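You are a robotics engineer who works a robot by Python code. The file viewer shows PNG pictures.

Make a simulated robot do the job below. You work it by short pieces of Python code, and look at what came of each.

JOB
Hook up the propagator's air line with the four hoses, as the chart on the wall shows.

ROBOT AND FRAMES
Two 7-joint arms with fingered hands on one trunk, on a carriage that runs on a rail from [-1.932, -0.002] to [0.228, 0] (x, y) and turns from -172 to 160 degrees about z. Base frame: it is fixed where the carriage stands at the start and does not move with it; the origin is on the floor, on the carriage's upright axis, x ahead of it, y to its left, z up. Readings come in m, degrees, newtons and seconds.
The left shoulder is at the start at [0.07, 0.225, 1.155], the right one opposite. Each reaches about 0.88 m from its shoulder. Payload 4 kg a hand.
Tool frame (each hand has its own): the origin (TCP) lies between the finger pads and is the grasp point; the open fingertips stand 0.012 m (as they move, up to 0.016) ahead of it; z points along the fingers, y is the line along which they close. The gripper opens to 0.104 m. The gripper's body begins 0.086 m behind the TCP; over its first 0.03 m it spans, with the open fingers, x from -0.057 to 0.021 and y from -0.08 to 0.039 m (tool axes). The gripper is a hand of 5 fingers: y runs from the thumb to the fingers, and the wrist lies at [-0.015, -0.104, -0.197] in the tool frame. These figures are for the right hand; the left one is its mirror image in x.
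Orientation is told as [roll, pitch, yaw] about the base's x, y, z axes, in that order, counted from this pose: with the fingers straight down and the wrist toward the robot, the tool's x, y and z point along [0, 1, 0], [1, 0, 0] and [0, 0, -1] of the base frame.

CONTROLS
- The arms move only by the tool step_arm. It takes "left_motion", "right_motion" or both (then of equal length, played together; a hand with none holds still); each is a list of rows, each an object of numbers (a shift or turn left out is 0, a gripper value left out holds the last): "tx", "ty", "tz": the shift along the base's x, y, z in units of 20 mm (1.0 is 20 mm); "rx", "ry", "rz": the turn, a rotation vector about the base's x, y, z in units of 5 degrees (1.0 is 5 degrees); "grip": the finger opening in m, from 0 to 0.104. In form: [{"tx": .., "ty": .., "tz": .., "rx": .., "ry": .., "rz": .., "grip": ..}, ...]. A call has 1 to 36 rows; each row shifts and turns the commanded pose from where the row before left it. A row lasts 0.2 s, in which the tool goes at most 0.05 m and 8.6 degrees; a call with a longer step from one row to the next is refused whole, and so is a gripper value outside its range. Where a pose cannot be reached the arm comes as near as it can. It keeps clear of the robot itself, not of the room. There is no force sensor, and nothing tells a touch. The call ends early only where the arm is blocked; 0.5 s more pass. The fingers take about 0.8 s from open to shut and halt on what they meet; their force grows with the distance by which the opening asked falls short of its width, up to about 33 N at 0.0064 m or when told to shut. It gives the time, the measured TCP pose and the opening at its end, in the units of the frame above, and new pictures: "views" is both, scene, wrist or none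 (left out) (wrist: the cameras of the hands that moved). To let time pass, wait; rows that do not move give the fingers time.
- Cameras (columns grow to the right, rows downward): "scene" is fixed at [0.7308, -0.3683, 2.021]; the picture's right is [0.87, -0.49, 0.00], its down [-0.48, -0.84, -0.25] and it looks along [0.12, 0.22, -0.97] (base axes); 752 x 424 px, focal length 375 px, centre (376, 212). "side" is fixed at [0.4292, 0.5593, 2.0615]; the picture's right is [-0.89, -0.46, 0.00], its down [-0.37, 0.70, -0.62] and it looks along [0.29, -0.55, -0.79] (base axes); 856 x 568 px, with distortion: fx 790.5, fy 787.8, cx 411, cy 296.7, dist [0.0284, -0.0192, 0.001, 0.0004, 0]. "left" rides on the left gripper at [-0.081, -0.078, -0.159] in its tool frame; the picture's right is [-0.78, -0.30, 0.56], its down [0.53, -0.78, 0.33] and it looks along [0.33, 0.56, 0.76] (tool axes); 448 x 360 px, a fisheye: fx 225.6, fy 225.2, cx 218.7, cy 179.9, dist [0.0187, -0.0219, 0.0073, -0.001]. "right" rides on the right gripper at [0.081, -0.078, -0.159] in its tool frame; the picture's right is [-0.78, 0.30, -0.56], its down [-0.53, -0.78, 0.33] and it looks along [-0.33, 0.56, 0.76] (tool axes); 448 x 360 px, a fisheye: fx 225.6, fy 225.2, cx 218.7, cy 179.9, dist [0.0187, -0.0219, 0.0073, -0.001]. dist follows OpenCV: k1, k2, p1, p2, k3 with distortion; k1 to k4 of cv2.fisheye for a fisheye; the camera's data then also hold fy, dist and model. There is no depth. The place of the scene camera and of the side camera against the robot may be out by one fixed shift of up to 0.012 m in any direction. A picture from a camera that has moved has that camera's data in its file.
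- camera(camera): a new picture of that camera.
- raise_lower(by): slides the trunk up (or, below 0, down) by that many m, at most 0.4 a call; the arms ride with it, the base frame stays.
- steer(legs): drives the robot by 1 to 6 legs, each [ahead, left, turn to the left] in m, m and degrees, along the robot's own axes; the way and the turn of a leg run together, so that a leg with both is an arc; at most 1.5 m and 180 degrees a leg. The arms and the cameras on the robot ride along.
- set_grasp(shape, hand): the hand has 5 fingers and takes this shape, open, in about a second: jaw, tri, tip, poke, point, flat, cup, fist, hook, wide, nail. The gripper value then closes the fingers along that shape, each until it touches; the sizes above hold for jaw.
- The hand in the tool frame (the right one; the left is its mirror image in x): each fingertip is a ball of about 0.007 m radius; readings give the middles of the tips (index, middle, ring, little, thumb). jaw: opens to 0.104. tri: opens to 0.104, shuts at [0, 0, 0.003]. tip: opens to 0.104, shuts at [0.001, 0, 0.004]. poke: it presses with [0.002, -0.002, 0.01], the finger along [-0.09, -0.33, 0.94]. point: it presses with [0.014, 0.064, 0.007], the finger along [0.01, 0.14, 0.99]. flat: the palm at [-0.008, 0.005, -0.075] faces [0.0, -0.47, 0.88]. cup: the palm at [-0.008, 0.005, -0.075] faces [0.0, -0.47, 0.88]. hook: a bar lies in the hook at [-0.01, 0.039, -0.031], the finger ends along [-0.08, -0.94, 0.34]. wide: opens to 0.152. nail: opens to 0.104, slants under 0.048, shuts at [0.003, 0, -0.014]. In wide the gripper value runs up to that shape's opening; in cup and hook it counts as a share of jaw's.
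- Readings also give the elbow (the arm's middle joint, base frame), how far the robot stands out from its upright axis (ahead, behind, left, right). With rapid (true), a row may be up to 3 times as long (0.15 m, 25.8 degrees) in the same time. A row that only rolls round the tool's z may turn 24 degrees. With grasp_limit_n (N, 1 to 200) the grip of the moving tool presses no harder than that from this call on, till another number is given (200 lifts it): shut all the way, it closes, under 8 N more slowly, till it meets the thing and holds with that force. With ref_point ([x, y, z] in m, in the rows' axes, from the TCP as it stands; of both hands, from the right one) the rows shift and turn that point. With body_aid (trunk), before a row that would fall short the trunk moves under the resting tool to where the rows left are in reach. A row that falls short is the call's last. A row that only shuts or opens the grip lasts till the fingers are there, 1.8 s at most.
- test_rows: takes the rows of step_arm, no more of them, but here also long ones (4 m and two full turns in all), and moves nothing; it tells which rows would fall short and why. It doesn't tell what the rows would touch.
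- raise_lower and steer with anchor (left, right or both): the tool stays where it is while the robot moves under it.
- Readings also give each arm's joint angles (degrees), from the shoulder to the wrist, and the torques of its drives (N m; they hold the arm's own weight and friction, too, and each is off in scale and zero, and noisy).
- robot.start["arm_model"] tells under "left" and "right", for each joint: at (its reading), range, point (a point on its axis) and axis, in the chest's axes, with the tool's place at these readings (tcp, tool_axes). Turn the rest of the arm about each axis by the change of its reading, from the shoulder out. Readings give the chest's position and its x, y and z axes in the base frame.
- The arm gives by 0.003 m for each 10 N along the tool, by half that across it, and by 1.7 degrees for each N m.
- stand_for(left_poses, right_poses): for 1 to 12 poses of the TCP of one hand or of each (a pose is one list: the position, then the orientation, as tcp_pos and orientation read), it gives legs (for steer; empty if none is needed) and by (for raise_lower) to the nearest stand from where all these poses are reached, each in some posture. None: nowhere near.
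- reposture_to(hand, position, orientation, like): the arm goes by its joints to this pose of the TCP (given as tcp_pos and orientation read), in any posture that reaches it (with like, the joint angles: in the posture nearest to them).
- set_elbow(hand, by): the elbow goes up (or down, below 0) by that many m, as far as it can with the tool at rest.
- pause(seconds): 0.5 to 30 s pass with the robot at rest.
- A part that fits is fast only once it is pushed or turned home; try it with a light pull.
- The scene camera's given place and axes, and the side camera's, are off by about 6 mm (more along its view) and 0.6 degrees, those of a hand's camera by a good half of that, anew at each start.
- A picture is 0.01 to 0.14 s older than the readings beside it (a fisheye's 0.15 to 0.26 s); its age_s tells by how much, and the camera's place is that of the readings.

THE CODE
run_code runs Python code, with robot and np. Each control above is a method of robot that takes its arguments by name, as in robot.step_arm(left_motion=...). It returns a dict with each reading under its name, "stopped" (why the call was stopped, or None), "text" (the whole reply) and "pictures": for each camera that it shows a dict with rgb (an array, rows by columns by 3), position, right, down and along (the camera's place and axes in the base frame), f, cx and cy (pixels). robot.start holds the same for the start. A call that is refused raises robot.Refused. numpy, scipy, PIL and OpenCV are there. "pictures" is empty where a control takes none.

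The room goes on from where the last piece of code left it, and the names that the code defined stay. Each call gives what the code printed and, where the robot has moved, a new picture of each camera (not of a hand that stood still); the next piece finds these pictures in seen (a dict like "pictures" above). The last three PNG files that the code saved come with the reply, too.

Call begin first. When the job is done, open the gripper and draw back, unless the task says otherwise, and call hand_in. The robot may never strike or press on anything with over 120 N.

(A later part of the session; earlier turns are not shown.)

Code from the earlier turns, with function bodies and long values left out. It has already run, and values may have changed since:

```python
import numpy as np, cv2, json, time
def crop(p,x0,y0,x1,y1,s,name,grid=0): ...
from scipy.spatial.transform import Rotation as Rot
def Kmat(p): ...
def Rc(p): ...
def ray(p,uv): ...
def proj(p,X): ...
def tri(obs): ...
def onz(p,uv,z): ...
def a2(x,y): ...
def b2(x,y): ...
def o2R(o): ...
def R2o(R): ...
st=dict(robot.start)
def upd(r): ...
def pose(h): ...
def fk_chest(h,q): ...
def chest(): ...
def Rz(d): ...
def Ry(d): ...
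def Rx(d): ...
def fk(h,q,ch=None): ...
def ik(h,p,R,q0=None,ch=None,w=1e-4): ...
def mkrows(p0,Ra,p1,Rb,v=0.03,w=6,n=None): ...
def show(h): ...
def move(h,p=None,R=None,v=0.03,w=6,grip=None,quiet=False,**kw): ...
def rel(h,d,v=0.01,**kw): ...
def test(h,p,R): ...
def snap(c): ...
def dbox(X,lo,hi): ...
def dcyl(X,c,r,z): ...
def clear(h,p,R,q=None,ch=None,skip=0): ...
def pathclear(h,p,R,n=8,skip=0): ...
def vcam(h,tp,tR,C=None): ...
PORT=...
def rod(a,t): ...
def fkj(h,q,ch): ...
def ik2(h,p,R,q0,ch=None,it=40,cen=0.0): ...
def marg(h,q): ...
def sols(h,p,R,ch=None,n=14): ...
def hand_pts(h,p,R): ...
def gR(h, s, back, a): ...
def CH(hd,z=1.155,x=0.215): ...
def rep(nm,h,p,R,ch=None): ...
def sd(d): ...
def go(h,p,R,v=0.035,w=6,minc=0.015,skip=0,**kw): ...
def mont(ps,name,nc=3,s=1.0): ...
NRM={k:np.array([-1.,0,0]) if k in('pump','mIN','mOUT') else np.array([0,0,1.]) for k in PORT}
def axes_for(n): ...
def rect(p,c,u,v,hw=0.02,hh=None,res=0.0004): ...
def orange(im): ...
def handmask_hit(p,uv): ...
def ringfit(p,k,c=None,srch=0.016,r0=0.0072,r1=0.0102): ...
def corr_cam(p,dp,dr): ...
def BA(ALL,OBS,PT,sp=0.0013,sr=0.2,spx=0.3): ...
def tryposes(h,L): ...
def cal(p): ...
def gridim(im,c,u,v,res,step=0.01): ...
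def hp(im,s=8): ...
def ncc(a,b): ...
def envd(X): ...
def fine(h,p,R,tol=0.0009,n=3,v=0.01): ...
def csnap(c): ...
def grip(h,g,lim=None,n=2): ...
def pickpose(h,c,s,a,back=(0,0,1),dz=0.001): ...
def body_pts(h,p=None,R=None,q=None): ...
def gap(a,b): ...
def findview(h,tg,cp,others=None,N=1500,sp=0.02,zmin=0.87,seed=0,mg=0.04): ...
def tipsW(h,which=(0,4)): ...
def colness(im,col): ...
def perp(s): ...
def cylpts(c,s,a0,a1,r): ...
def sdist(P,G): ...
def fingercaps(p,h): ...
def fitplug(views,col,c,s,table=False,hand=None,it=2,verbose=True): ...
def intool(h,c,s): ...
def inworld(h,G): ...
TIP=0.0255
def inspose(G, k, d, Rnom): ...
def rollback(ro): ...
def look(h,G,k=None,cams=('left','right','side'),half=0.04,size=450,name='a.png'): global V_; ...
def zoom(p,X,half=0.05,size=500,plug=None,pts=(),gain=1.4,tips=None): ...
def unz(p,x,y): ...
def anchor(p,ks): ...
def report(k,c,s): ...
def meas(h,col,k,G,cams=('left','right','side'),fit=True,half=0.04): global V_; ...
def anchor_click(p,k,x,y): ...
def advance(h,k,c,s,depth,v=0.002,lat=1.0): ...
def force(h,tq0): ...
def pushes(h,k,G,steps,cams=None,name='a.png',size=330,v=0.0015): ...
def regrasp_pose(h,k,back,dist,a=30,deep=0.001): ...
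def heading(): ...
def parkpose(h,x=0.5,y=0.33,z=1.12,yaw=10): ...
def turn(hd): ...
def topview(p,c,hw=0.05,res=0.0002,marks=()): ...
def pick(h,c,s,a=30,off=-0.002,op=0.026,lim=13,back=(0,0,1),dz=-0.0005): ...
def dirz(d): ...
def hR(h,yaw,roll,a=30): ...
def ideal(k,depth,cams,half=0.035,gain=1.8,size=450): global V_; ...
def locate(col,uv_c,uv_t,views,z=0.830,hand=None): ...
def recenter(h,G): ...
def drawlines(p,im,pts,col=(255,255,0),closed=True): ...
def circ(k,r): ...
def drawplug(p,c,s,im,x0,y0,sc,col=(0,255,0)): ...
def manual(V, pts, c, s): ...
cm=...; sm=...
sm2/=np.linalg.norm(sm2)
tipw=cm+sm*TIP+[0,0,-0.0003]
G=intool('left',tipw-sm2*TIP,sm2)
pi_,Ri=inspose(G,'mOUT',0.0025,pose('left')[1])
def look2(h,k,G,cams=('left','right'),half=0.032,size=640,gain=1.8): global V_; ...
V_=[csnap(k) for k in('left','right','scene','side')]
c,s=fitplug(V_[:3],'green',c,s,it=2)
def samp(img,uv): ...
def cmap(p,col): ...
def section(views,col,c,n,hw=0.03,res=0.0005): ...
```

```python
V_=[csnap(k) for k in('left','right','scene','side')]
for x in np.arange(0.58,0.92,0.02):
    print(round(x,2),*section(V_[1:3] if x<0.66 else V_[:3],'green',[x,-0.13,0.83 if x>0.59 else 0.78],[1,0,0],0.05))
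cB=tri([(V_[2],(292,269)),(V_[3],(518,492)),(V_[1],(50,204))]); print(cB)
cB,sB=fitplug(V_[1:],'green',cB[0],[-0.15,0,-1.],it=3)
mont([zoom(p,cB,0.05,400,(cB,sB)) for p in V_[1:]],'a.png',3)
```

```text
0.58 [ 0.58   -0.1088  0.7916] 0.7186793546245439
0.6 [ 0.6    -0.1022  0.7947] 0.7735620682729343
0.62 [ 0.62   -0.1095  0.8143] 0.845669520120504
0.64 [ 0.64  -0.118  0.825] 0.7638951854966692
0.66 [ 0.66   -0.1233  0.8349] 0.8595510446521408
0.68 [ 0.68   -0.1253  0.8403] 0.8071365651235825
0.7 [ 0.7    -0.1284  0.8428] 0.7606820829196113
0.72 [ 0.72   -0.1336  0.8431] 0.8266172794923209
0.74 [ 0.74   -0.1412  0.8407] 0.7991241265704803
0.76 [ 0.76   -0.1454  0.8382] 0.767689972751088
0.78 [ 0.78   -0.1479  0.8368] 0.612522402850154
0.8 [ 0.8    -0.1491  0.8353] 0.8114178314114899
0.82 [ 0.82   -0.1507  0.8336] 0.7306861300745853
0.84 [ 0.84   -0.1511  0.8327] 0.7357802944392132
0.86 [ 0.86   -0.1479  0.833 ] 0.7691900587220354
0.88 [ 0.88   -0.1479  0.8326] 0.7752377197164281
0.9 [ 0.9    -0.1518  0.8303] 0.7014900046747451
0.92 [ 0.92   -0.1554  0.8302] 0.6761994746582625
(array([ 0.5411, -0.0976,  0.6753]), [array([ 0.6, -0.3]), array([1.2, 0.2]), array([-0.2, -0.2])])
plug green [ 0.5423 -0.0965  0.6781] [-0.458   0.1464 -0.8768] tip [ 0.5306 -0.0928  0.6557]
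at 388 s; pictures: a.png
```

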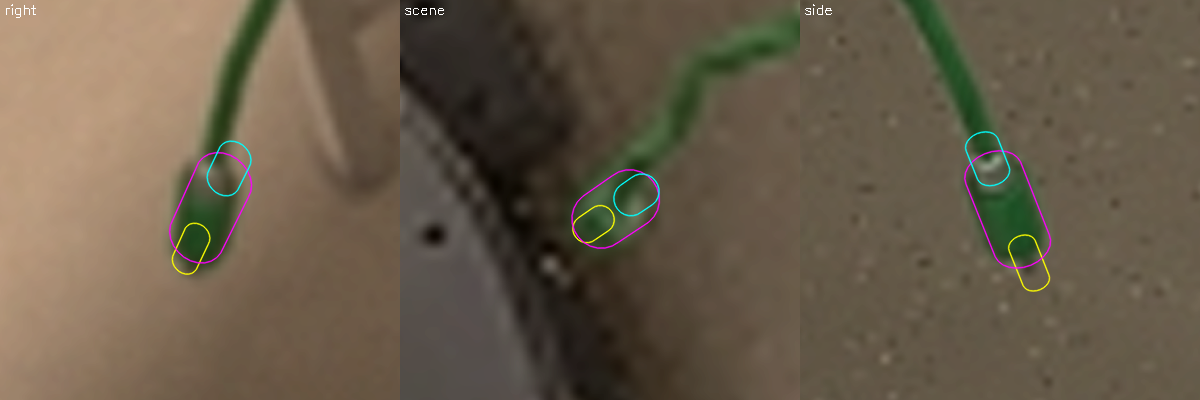

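```python
go('left',*parkpose('left',0.5,0.3,1.12,yaw=0),v=0.04)
go('right',[0.64,-0.36,1.05],o2R([0,-10,20]),v=0.03)
turn(-8)
upd(robot.set_grasp(shape='tri',hand='right')); upd(robot.set_grasp(shape='tri',hand='left'))
hp_=np.array([0.700,-0.1284,0.8428]); hd_=np.array([-0.98,0.2,-0.06])
Rh=gR('right',hd_,[0,-0.1,1],0); print(R2o(Rh))
rep('hose','right',hp_,Rh); rep('up','right',[0.66,-0.13,1.12],Rh); rep('ho','right',[0.8,-0.22,1.2],o2R([0,-15,30]))
rep('B','left',[0.77,-0.16,0.97],gR('left',[0,0,-1],[-1,0.3,0],20))
go('right',hp_+[0,-0.02,0.12],Rh,v=0.03,grip=0.035)
go('right',hp_+[0,0,0.035],Rh,v=0.02)
V_=[csnap(k) for k in('left','right','scene','side')]
for x in (0.68,0.70,0.72): print(*section([V_[1],V_[3]],'green',[x,-0.13,0.84],[1,0,0],0.02))
mont([zoom(p,hp_,0.07,450,None,[hp_]+tipsW('right',(0,1,4))) for p in V_[1:]],'a.png',3)
```

```text
left [0.7992 0.0273 1.1187] [0.1, -19.9, -28.2] open 0.028 q [85.0, 78.2, -59.2, 132.5, 60.8, -75.7, 54.7] elb [0.6178, 0.4128, 1.1545] chest [0.2163, -0.0001, 1.1536]
   err mm [ 0.5 -1.7 -1.3] deg [ 0.13  0.04 -0.09]
right [ 0.6398 -0.3601  1.0487] [0.0, -9.9, 19.9] open 0.0358 q [74.3, 50.0, -58.0, 112.6, 79.0, -66.1, 11.4] elb [0.2549, -0.5563, 1.1052] chest [0.216, -0.0007, 1.1585]
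   err mm [-0.2 -0.1 -1.3] deg [-0.03  0.09 -0.1 ]
heading -7.729813071804178 [0.2154, 0.0025, -7.8] [0.597, 2.363, 0.625, 0.553]
[-3.4494 -5.6026 78.8025]
hose right [-3. -6. 79.] (0.029, 'table', 16) {1: (30, [80, 43, -100, 102, -76, 37, 138]), -1: (30, [52, 40, -62, 102, 85, -59, -38])}
up right [-3. -6. 79.] (0.306, 'table', 16) {1: (21, [115, 48, -94, 109, -53, 57, 151]), -1: (30, [88, 44, -61, 109, 109, -74, -18])}
ho right [  0. -15.  30.] (0.27, 'prop', 2) {-1: (30, [106, 47, -76, 95, 91, -63, 14]), 1: (7, [101, 46, -69, 95, -91, 66, -165])}
B left [  70.    0. -107.] (0.096, 'table', 14) {1: (7, [26, 4, -37, 113, -157, 55, 104]), -1: (30, [51, 23, -66, 113, 16, -44, -35])}
right [ 0.6985 -0.1491  0.963 ] [-3.7, -5.6, 78.8] open 0.0355 q [65.9, 44.6, -60.3, 107.2, 95.5, -67.7, -32.2] elb [0.4604, -0.4871, 1.0646] chest [0.2155, 0.0004, 1.1583]
   err mm [-1.5 -0.7  0.2] deg [-0.05 -0.24 -0.03]
right [ 0.6989 -0.1282  0.8761] [-3.3, -5.5, 78.9] open 0.0362 q [58.7, 42.0, -65.4, 104.8, 88.9, -60.0, -35.4] elb [0.4553, -0.4744, 1.0277] chest [0.216, 0.0006, 1.1577]
   err mm [-1.1  0.2 -1.7] deg [-0.07  0.17  0.11]
[ 0.68   -0.1256  0.8381] 0.9925853452767169
[ 0.7    -0.129   0.8405] 0.8646746540249004
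[ 0.72   -0.1319  0.8413] 0.19659030570583994
at 402 s; pictures: scene, right, left, side, a.png
```

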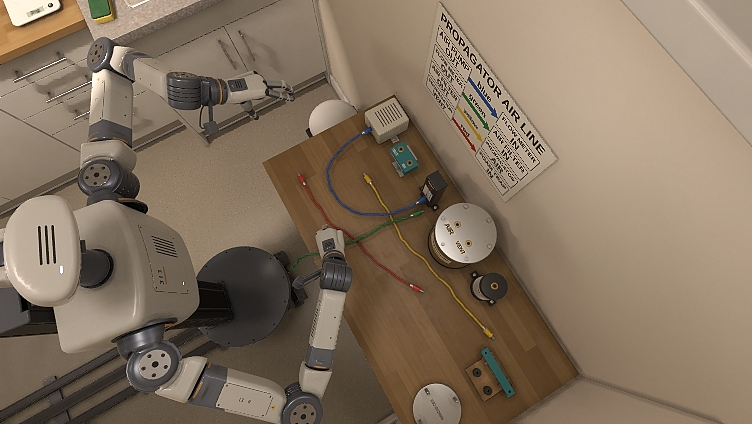

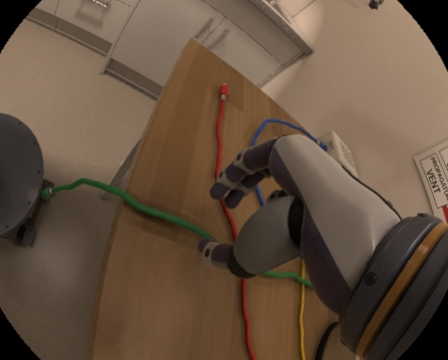

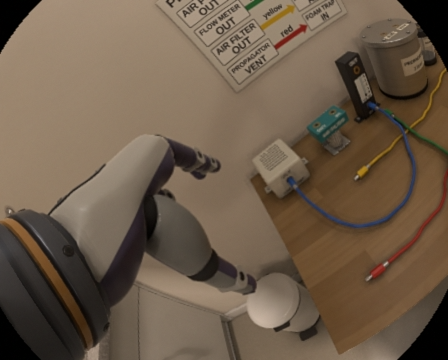

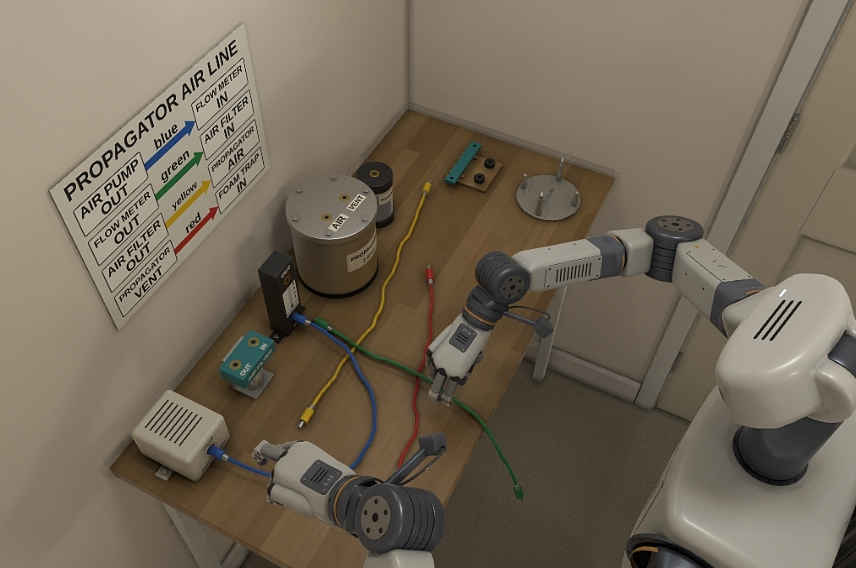

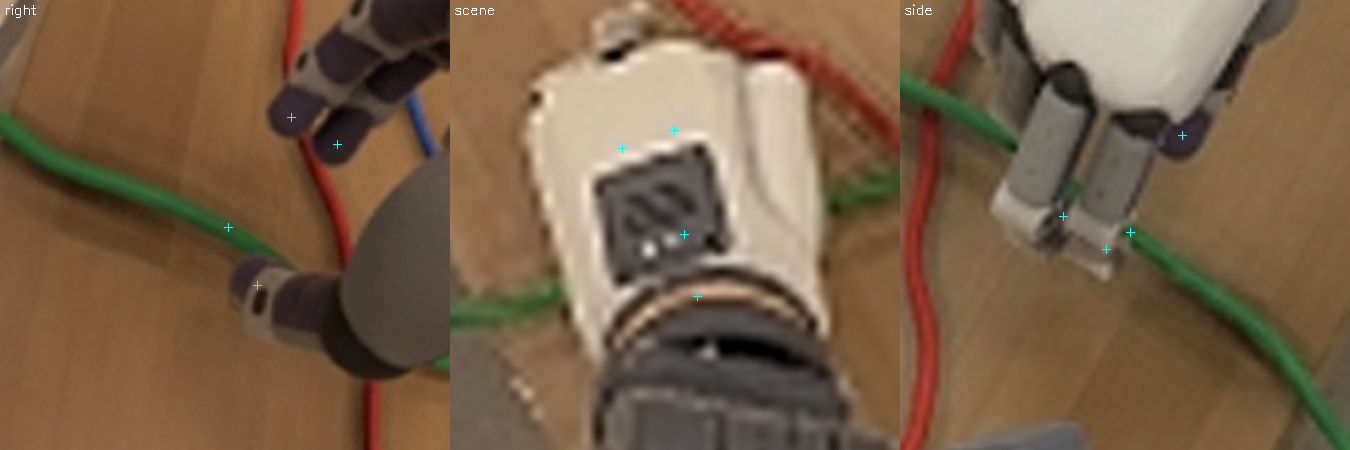

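```python
pt=np.array([0.700,-0.1288,0.8415])
move('right',pt+[0,0,0.008],Rh,v=0.008,quiet=True); fine('right',pt,Rh,v=0.003,n=2)
grip('right',0,lim=5); grip('right',0,lim=10)
A=[csnap('right'),csnap('side')]; ims=[zoom(p,pose('right')[0],0.05,450,None,tipsW('right',(0,1,4))) for p in A]
rel('right',[-0.008,0,0.025],v=0.006); print(st['right_opening'],st['right_fingertips'])
A=[csnap('right'),csnap('side')]; ims+=[zoom(p,pose('right')[0],0.05,450,None,tipsW('right',(0,1,4))) for p in A]
mont(ims,'a.png',2)
```

```text
fine right [ 0.6999 -0.128   0.8434] err [-0.1  0.8  1.9] [ 0.3 -0.1 -0.4] q [55.1, 41.8, -66.2, 102.9, 87.2, -56.7, -38.3]
right opening 0.0 tips [0.0082, 0.0119, 0.003] [-0.0062, 0.0054, 0.006] [0.0001, -0.0103, 0.004]
right opening 0.0 tips [0.0087, 0.0113, 0.0027] [-0.0062, 0.0054, 0.006] [0.0006, -0.0081, 0.0038]
0.0 [[0.0076, 0.0123, 0.0032], [-0.0062, 0.0054, 0.006], [-0.0251, -0.0038, -0.0648], [-0.0367, -0.0059, -0.0704], [0.0006, -0.0081, 0.0038]]
at 416 s; pictures: scene, right, side, a.png
```

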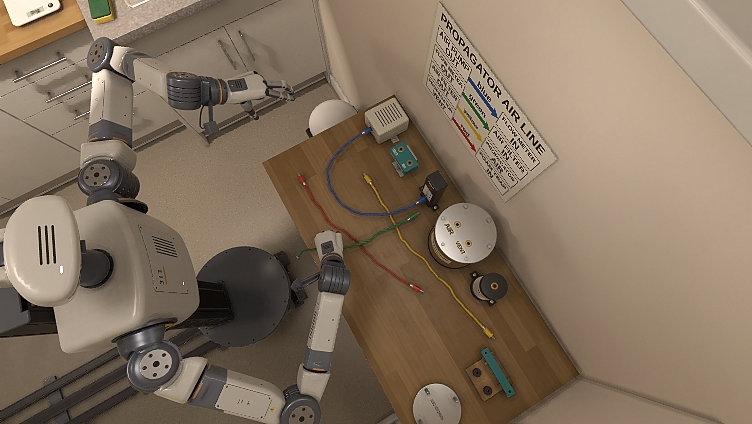

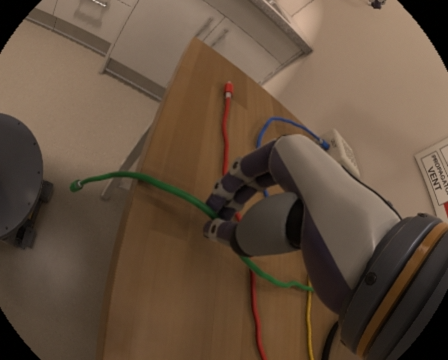

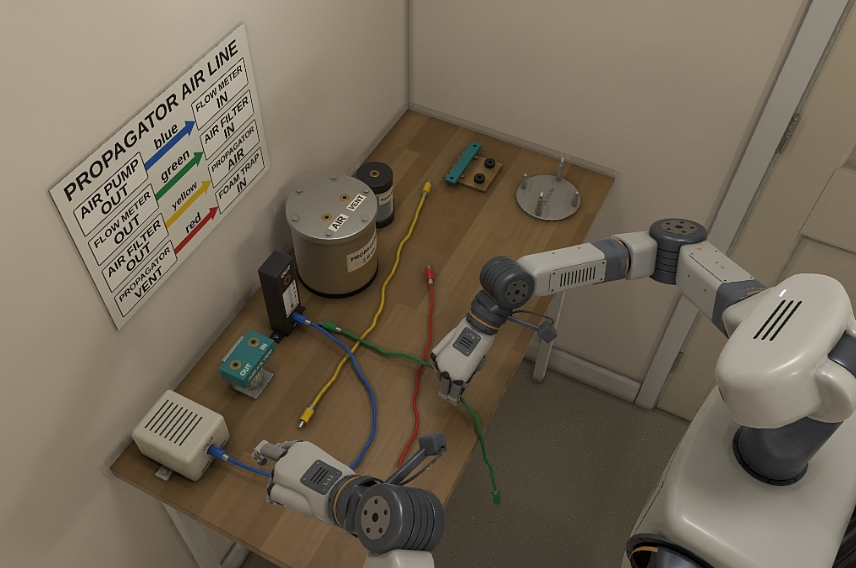

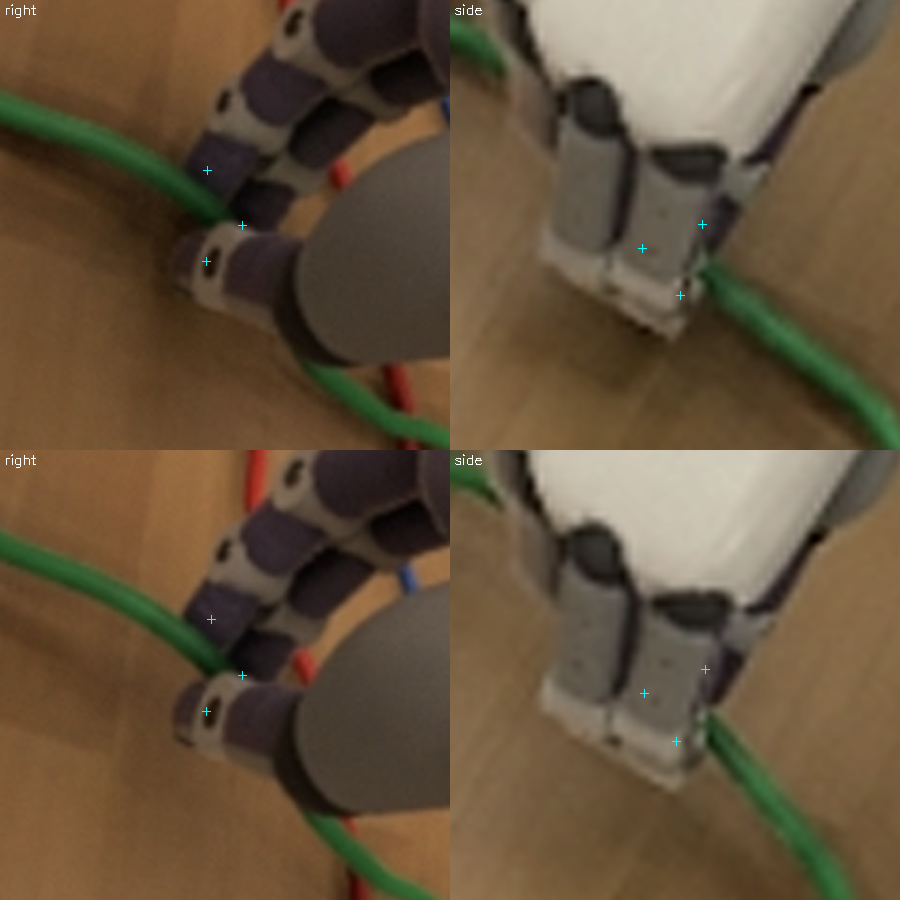

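```python
rel('right',[-0.008,0,0.09],v=0.008); print(st['right_opening'],st['right_fingertips'])
A=[csnap('right'),csnap('side'),csnap('left')]
mont([zoom(A[0],pose('right')[0],0.05,450,None,tipsW('right',(0,1,4)))]+[zoom(p,pose('right')[0]-[0,0,0.08],0.2,450) for p in A[1:]],'a.png',3)
```

```text
0.0 [[0.0076, 0.0123, 0.0032], [-0.0062, 0.0054, 0.006], [-0.0251, -0.0038, -0.0648], [-0.0367, -0.0059, -0.0704], [0.0006, -0.0081, 0.0038]]
at 422 s; pictures: scene, right, side, a.png
```

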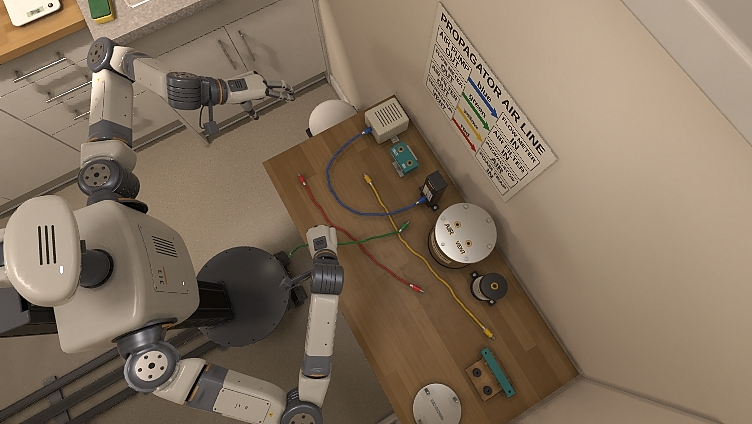

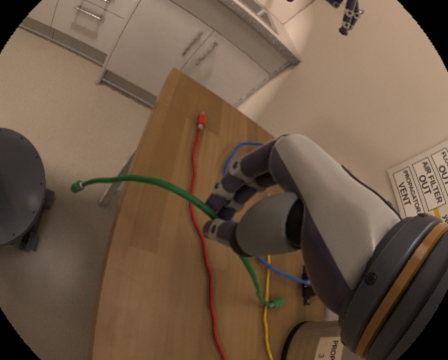

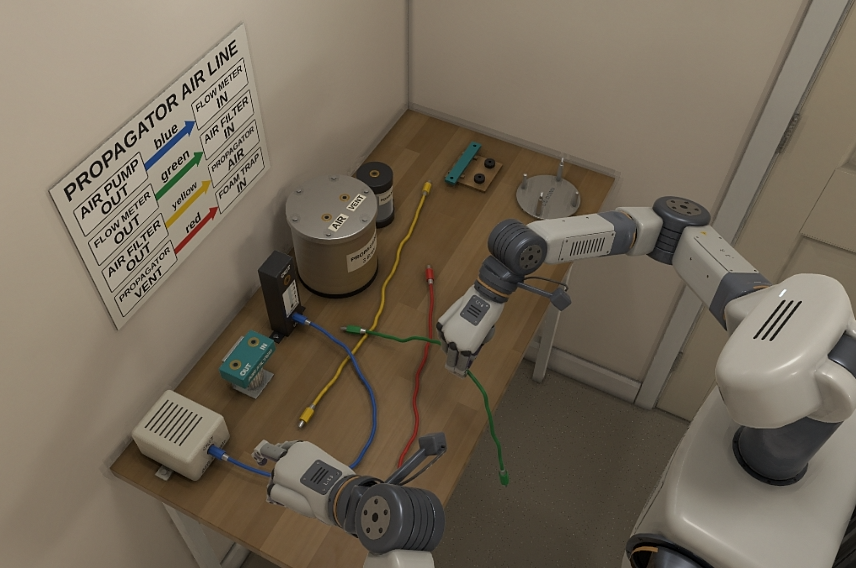

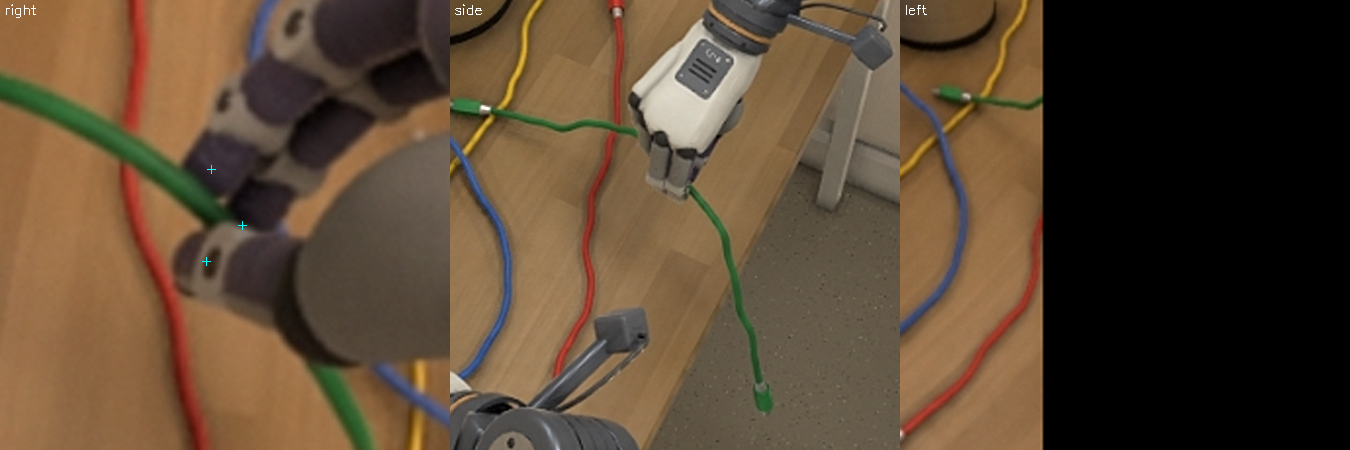

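```python
rel('right',[0.01,-0.01,0.16],v=0.01)
go('right',[0.80,-0.24,1.17],o2R([0,-8,45]),v=0.01,w=3)
upd(robot.pause(seconds=15))
print(st['right_opening'],st['right_fingertips'])
A=[csnap('right'),csnap('side'),csnap('left'),csnap('scene')]
mont([zoom(A[0],pose('right')[0],0.05,450,None,tipsW('right',(0,1,4)))]+[zoom(p,pose('right')[0]-[0,0,0.15],0.22,450) for p in A[1:]],'a.png',2)
```

```text
right [ 0.8002 -0.2375  1.1719] [-0.1, -7.5, 45.0] open 0.0 q [91.0, 40.9, -56.2, 84.5, 94.0, -80.3, -8.2] elb [0.4926, -0.4743, 1.1744] chest [0.2157, -0.0005, 1.1591]
   err mm [0.2 2.5 1.9] deg [-0.42  0.28 -0.01]
0.0 [[0.0076, 0.0123, 0.0032], [-0.0062, 0.0054, 0.006], [-0.0251, -0.0038, -0.0648], [-0.0367, -0.0059, -0.0704], [0.0006, -0.0081, 0.0038]]
at 450 s; pictures: scene, right, side, a.png
```

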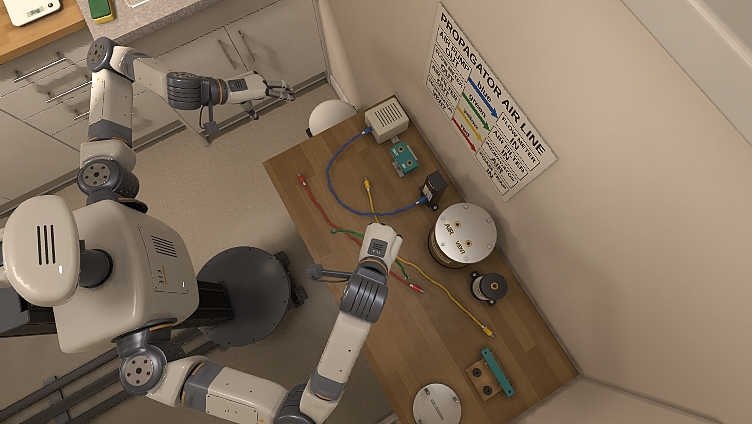

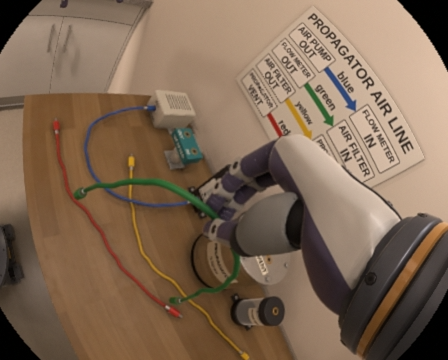

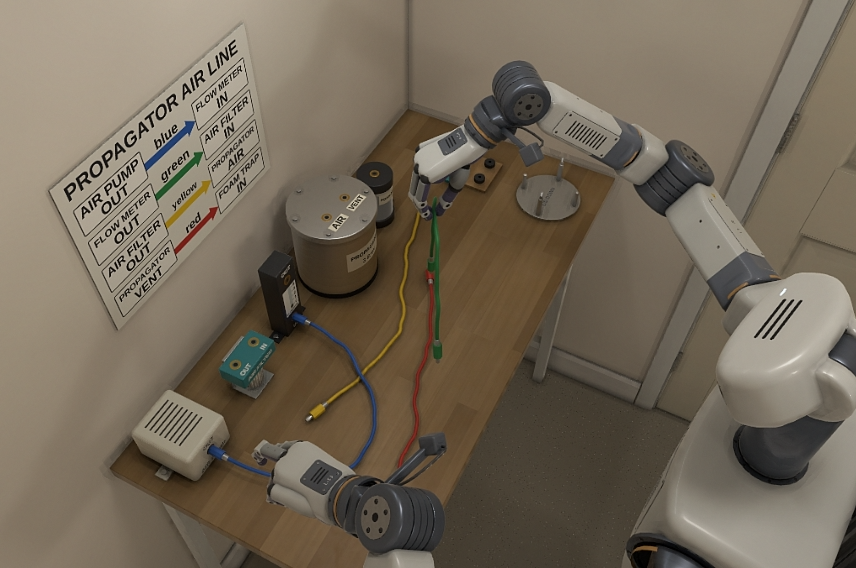

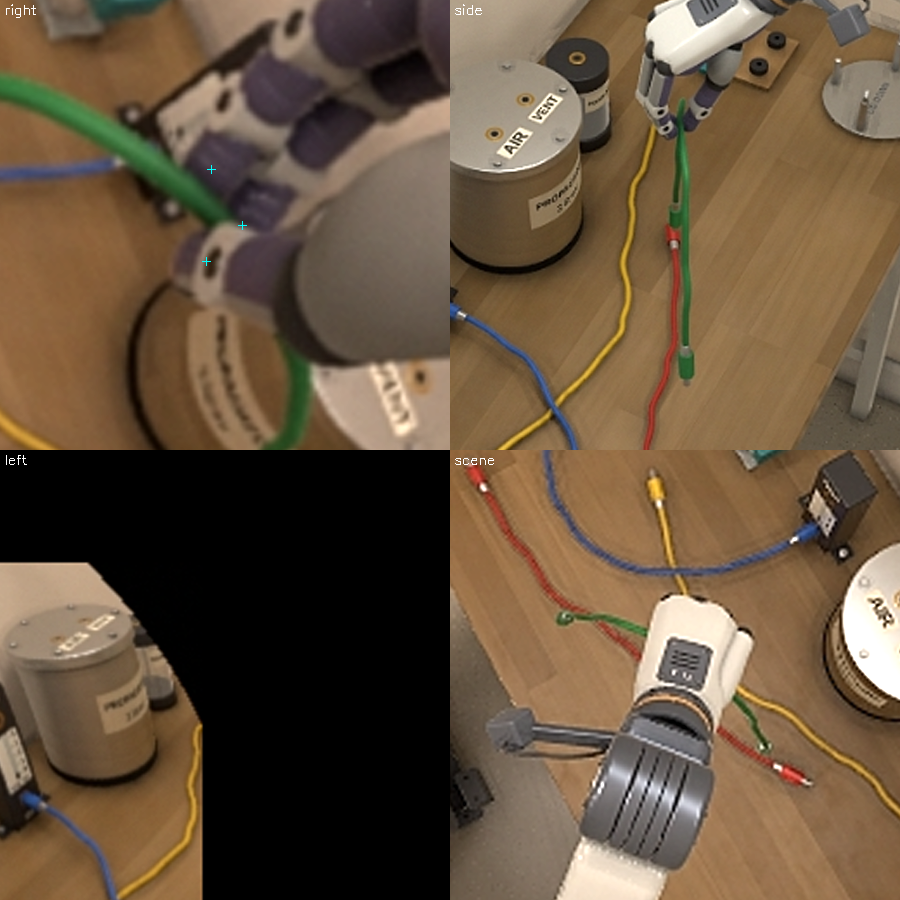

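```python
cB,r_=tri([(A[0],(80,194)),(A[1],(437,350)),(A[3],(333,230))]); print(cB,r_)
cA=tri([(A[0],(176,301)),(A[1],(431,264)),(A[3],(409,279))]); print(cA)
cB,sB=fitplug([A[0],A[1],A[3]],'green',cB,[0,0.1,-1.],it=3)
bk=np.array([-0.8,0.6,0]); Rg=gR('left',sB,bk,20); rep('B','left',cB,Rg); rep('fIN','left',PORT['fIN']+[0,0,0.02],gR('left',[0,0,-1],bk,20),CH(-20))
pre=cB+bk*0.09; q,e=ik2('left',pre,Rg,st['left_joint angles']); print(q,e,gap(body_pts('left',pre,Rg,q),body_pts('right')))
go('left',[0.70,0.12,1.06],Rot.from_rotvec(Rot.from_matrix(Rg@pose('left')[1].T).as_rotvec()*0.6).as_matrix()@pose('left')[1],v=0.03,grip=0.045)
go('left',pre,Rg,v=0.02)
upd(robot.pause(seconds=5))
V_=[csnap(k) for k in('left','right','side')]
cB,sB=fitplug(V_,'green',cB,sB,it=3)
mont([zoom(p,cB,0.045,450,(cB,sB)) for p in V_],'a.png',3)
```

```text
[ 0.7309 -0.1206  0.9808] [array([-0.1, -1. ]), array([-0.5,  0.1]), array([0.1, 0.7])]
(array([ 0.8538, -0.3412,  0.9041]), [array([0.5, 0.5]), array([-1.1,  0.1]), array([-0.6,  0.3])])
plug green [ 0.7305 -0.1209  0.982 ] [-0.1396  0.2635 -0.9545] tip [ 0.727  -0.1142  0.9576]
B left [  54.    8. -127.] (0.154, 'table', 2) {-1: (29, [85, 36, -91, 114, 68, -31, -53]), 1: (29, [71, 34, -75, 114, -112, 43, 118])}
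fIN left [  70.    0. -127.] (0.014, 'filter', 2) {1: (30, [59, 33, -43, 46, -57, 55, 25]), -1: (21, [52, 22, -10, 46, 91, -68, -150])}
[ 87.7167  46.9693 -95.5284 132.8007  56.2625 -32.8664 -39.8222] 9.347475842100303e-06 0.2464000233726633
left [0.7008 0.1186 1.0599] [42.4, -16.9, -84.7] open 0.0427 q [72.6, 82.4, -66.6, 141.8, 62.7, -33.3, -10.9] elb [0.4231, 0.5359, 1.147] chest [0.2159, -0.0006, 1.1591]
   err mm [ 0.8 -1.4 -0.1] deg [ 0.19 -0.18  0.13]
left [ 0.6581 -0.0668  0.9845] [53.9, 7.4, -126.9] open 0.0427 q [78.6, 46.9, -84.7, 132.5, 60.4, -39.0, -46.7] elb [0.5863, 0.4148, 1.1079] chest [0.2173, 0.0, 1.1569]
   err mm [-0.4  0.1  2.5] deg [0.12 0.46 0.03]
plug green [ 0.7299 -0.1218  0.9814] [-0.1446  0.2179 -0.9652] tip [ 0.7262 -0.1163  0.9568]
at 464 s; pictures: scene, left, side, a.png
```

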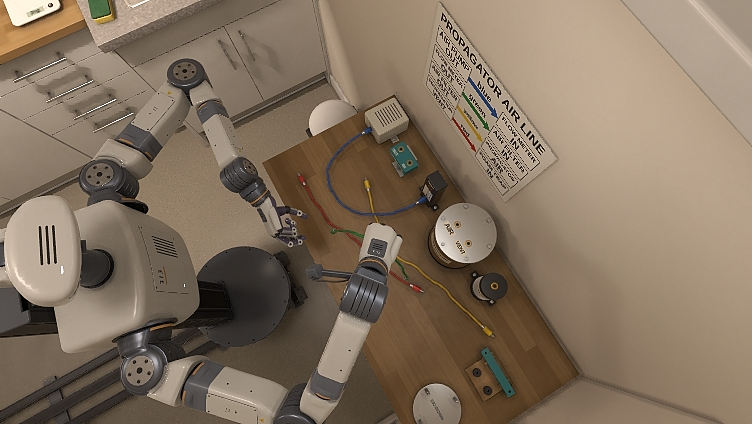

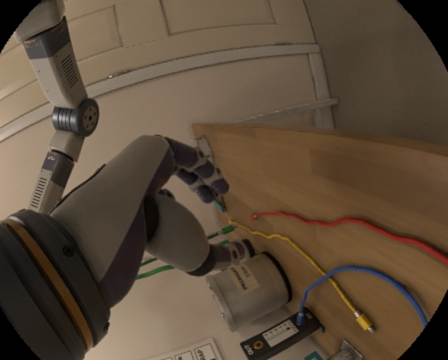

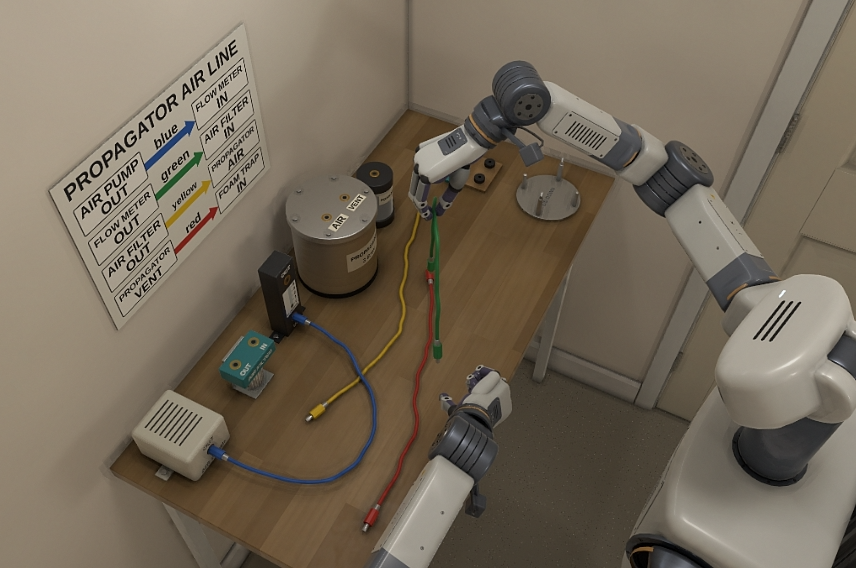

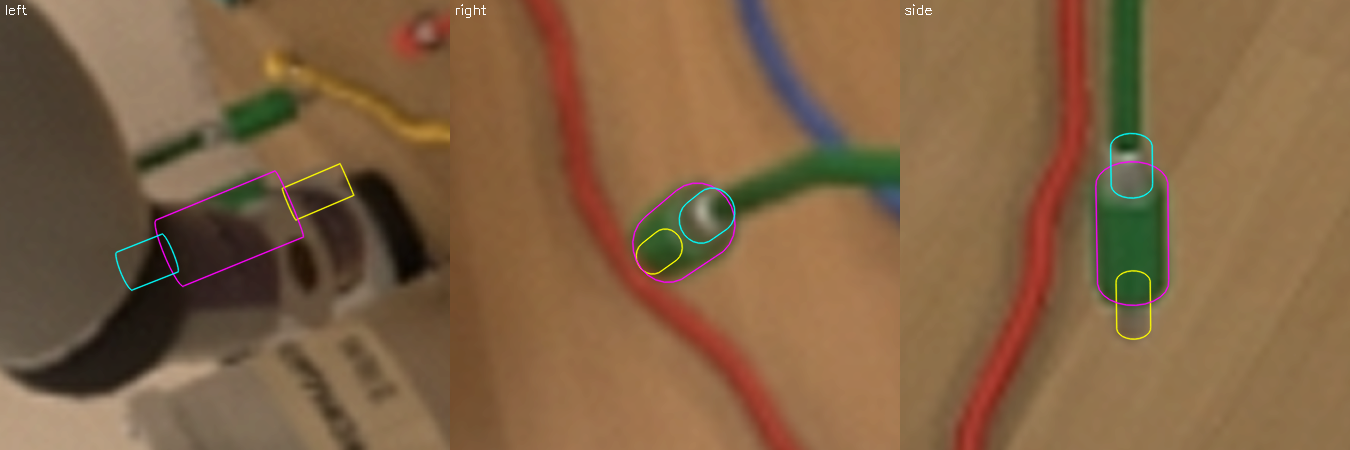

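```python
def airpose(h,c,s,back,a=20,ahead=0.005,zc=0.0005):
    R=gR(h,s,back,a); return np.array(c)-np.array(s)*ahead-R@np.array([0,0,zc]),R
pg,Rg=airpose('left',cB,sB,bk)
move('left',pg+bk*0.02,Rg,v=0.012,quiet=True); fine('left',pg,Rg,v=0.005,n=2)
V_=[csnap(k) for k in('left','right','side')]
cB,sB=fitplug(V_,'green',cB,sB,it=2,hand='left'); print(intool('left',cB,sB))
mont([zoom(p,cB,0.045,450,(cB,sB),tipsW('left',(0,1,4))) for p in V_],'a.png',3)
```

```text
fine left [ 0.7293 -0.1227  0.9874] err [-1.  -0.   0.8] [-0.   0.1 -0.1] q [80.1, 36.8, -85.2, 115.3, 68.9, -33.6, -56.4]
plug green [ 0.73   -0.1223  0.9841] [-0.1296  0.2032 -0.9705] tip [ 0.7267 -0.1171  0.9594]
(array([-0.0026, -0.0004,  0.0021]), array([-0.932 ,  0.0023,  0.3625]))
at 468 s; pictures: scene, left, side, a.png
```

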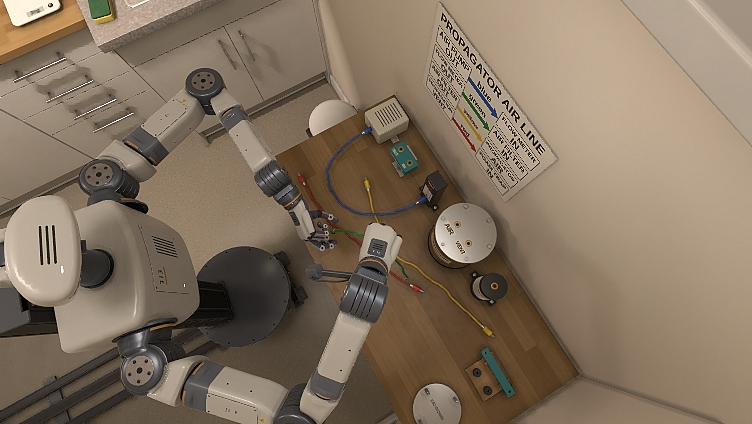

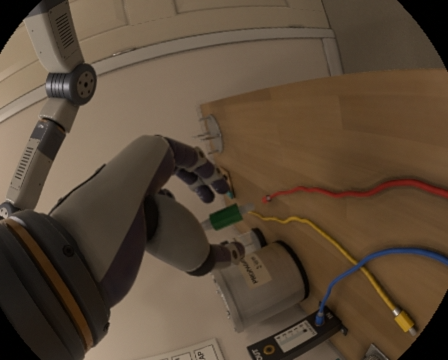

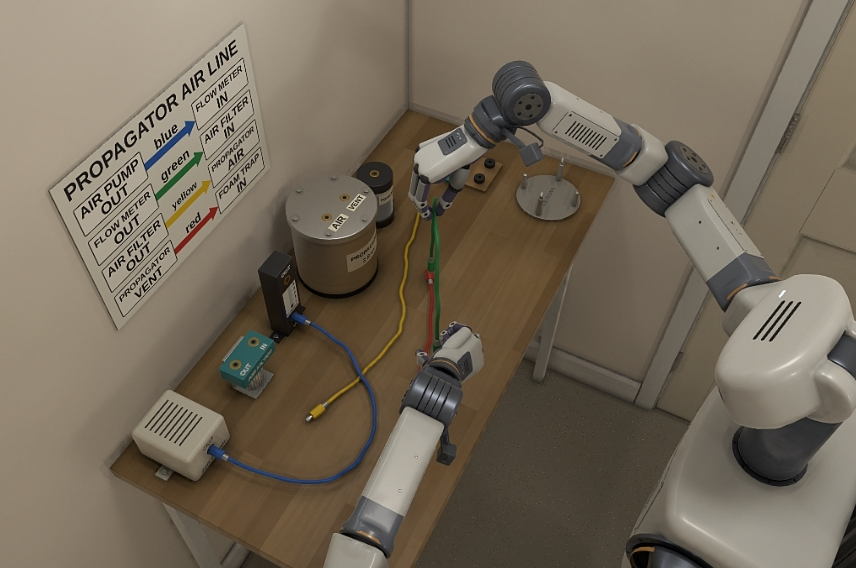

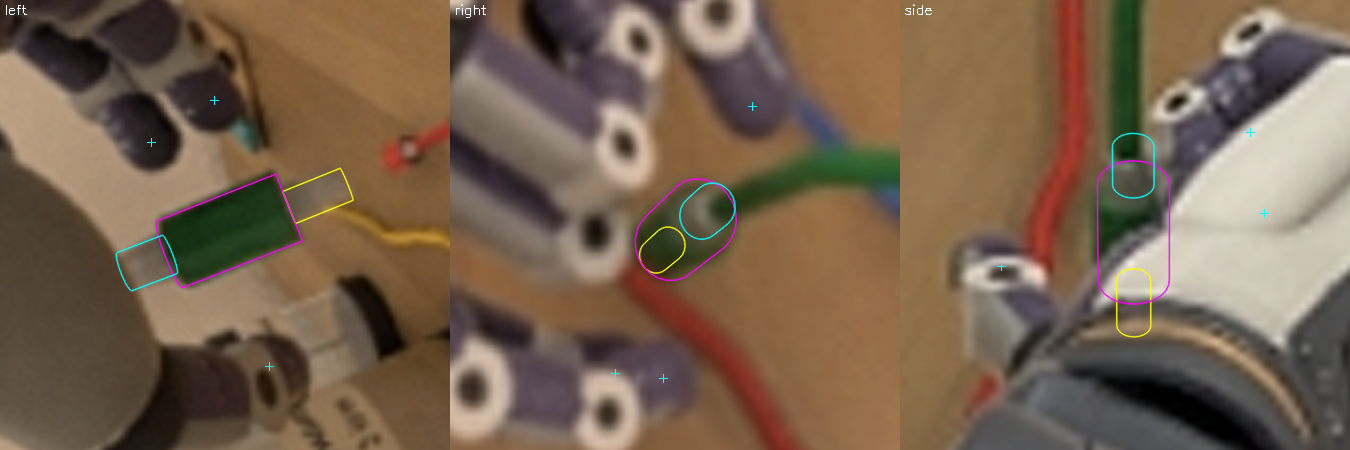

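```python
rel('left',-sB*0.001,v=0.002)
grip('left',0.022); grip('left',0,lim=6); grip('left',0,lim=18)
V_=[csnap(k) for k in('left','right','side')]
cB,sB=fitplug(V_[:2],'green',cB,sB,it=2,hand='left'); G=intool('left',cB,sB); print(G)
mont([zoom(p,cB,0.04,450,(cB,sB),tipsW('left',(0,1,4)),gain=1.8) for p in V_]+[zoom(p,cB,0.04,450,gain=1.8) for p in V_],'a.png',3)
```

```text
left opening 0.0223 tips [-0.0081, 0.0175, 0.0047] [0.009, 0.0181, 0.0044] [-0.0004, -0.0189, 0.0031]
left opening 0.0102 tips [-0.0084, 0.0119, 0.0039] [0.009, 0.0129, 0.0037] [-0.0001, -0.0128, 0.0034]
left opening 0.0098 tips [-0.0084, 0.0119, 0.0039] [0.0084, 0.0119, 0.0031] [0.0012, -0.0114, 0.0025]
plug green [ 0.7291 -0.1245  0.9823] [-0.0281  0.289  -0.9569] tip [ 0.7284 -0.1171  0.9579]
(array([-0.0047,  0.0005,  0.0032]), array([-0.9137, -0.128 ,  0.3856]))
at 472 s; pictures: scene, left, side, a.png
```

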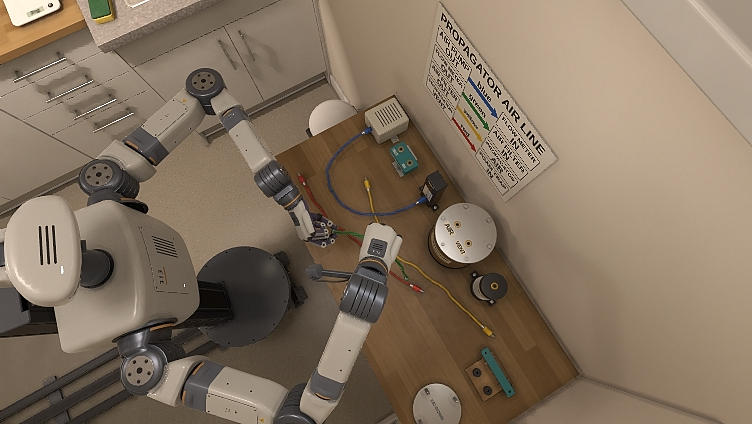

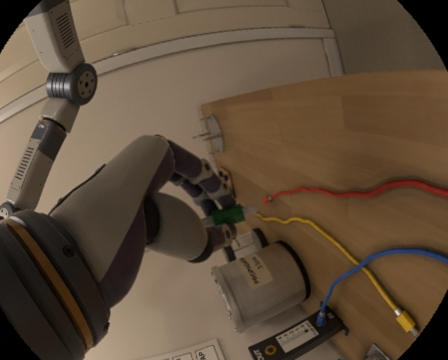

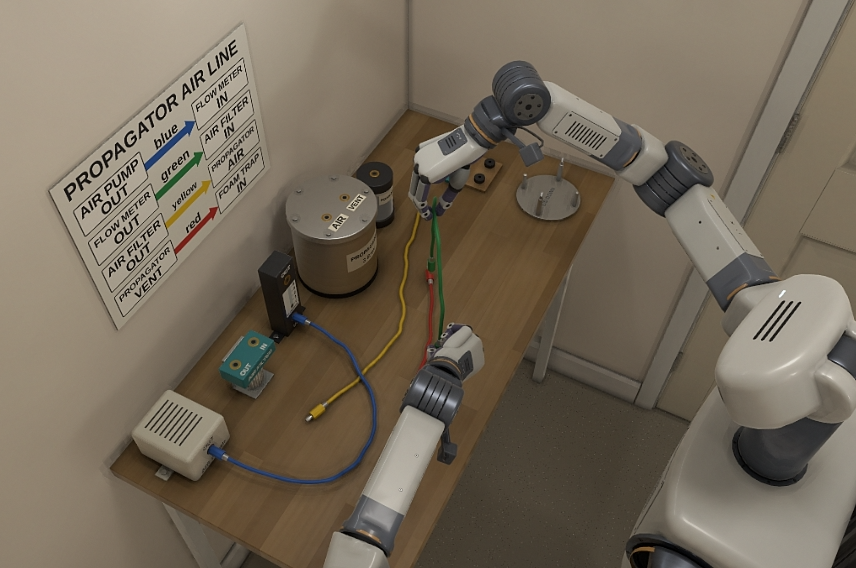

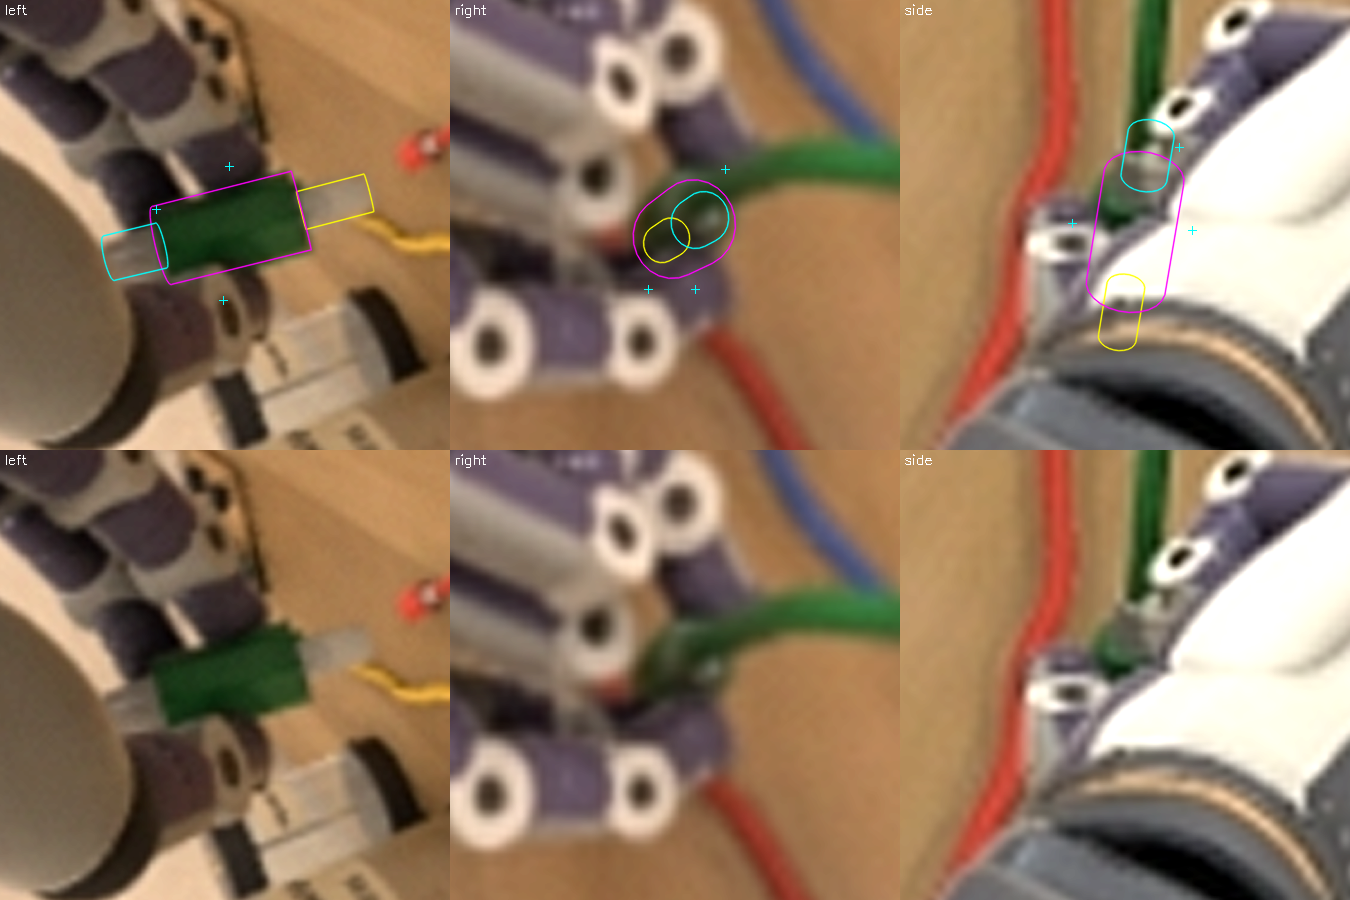

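```python
def move2(pl,Rl,pr,Rr,v=0.012,w=3):
    a,Ra=pose('left'); b,Rb=pose('right')
    for h,p,R in(('left',pl,Rl),('right',pr,Rr)):
        pc=pathclear(h,np.array(p,float),R)
        if pc[0]<0.015: raise Exception('near '+h+str(pc))
    n=max(len(mkrows(a,Ra,pl,Rl,v,w)),len(mkrows(b,Rb,pr,Rr,v,w))); assert n<=36
    kw=dict(left_motion=mkrows(a,Ra,pl,Rl,n=n),right_motion=mkrows(b,Rb,pr,Rr,n=n))
    t=robot.test_rows(**kw)
    if 'would fall short' in t['text']: raise Exception(t['text'])
    upd(robot.step_arm(**kw)); show('left'); show('right'); print('gap',gap(body_pts('left'),body_pts('right')))
bk=np.array([-0.9,0.43,0]); Rn=gR('left',[0,0,-1],bk,20)
move2([0.85,-0.07,1.0],Rn,[0.82,-0.21,1.13],o2R([0,-10,10]))
move2([0.94,-0.04,0.99],Rn,[0.86,-0.19,1.05],o2R([10,-15,-10]))
A=[csnap(k) for k in('left','right','side','scene')]
c,s=inworld('left',G)
mont([zoom(A[0],c,0.04,450,(c,s),gain=1.6)]+[zoom(p,[0.86,-0.2,0.92],0.25,450) for p in A[1:]],'a.png',2)
```

```text
left [ 0.8525 -0.0683  1.    ] [69.9, 0.3, -114.9] open 0.0098 q [74.4, 42.3, -81.8, 104.3, 61.1, -17.4, -60.0] elb [0.5959, 0.3905, 1.0842] chest [0.2167, 0.0002, 1.152]
right [ 0.8205 -0.209   1.1296] [0.2, -10.2, 10.0] open 0.0 q [93.0, 40.1, -67.1, 99.1, 66.0, -77.6, 39.9] elb [0.4943, -0.4739, 1.1739] chest [0.2167, 0.0002, 1.152]
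gap 0.1315992630460125
left [ 0.9381 -0.0427  0.9903] [70.3, -0.3, -115.5] open 0.0093 q [70.1, 37.4, -73.9, 83.4, 110.4, -21.4, -115.7] elb [0.6066, 0.3686, 1.0615] chest [0.2155, -0.0007, 1.1548]
right [ 0.8597 -0.1908  1.0517] [10.0, -14.9, -10.0] open 0.0 q [82.4, 36.4, -70.4, 100.7, 43.8, -74.1, 67.2] elb [0.5128, -0.4558, 1.1196] chest [0.2155, -0.0007, 1.1548]
gap 0.11977310424506313
at 482 s; pictures: scene, right, left, side, a.png
```

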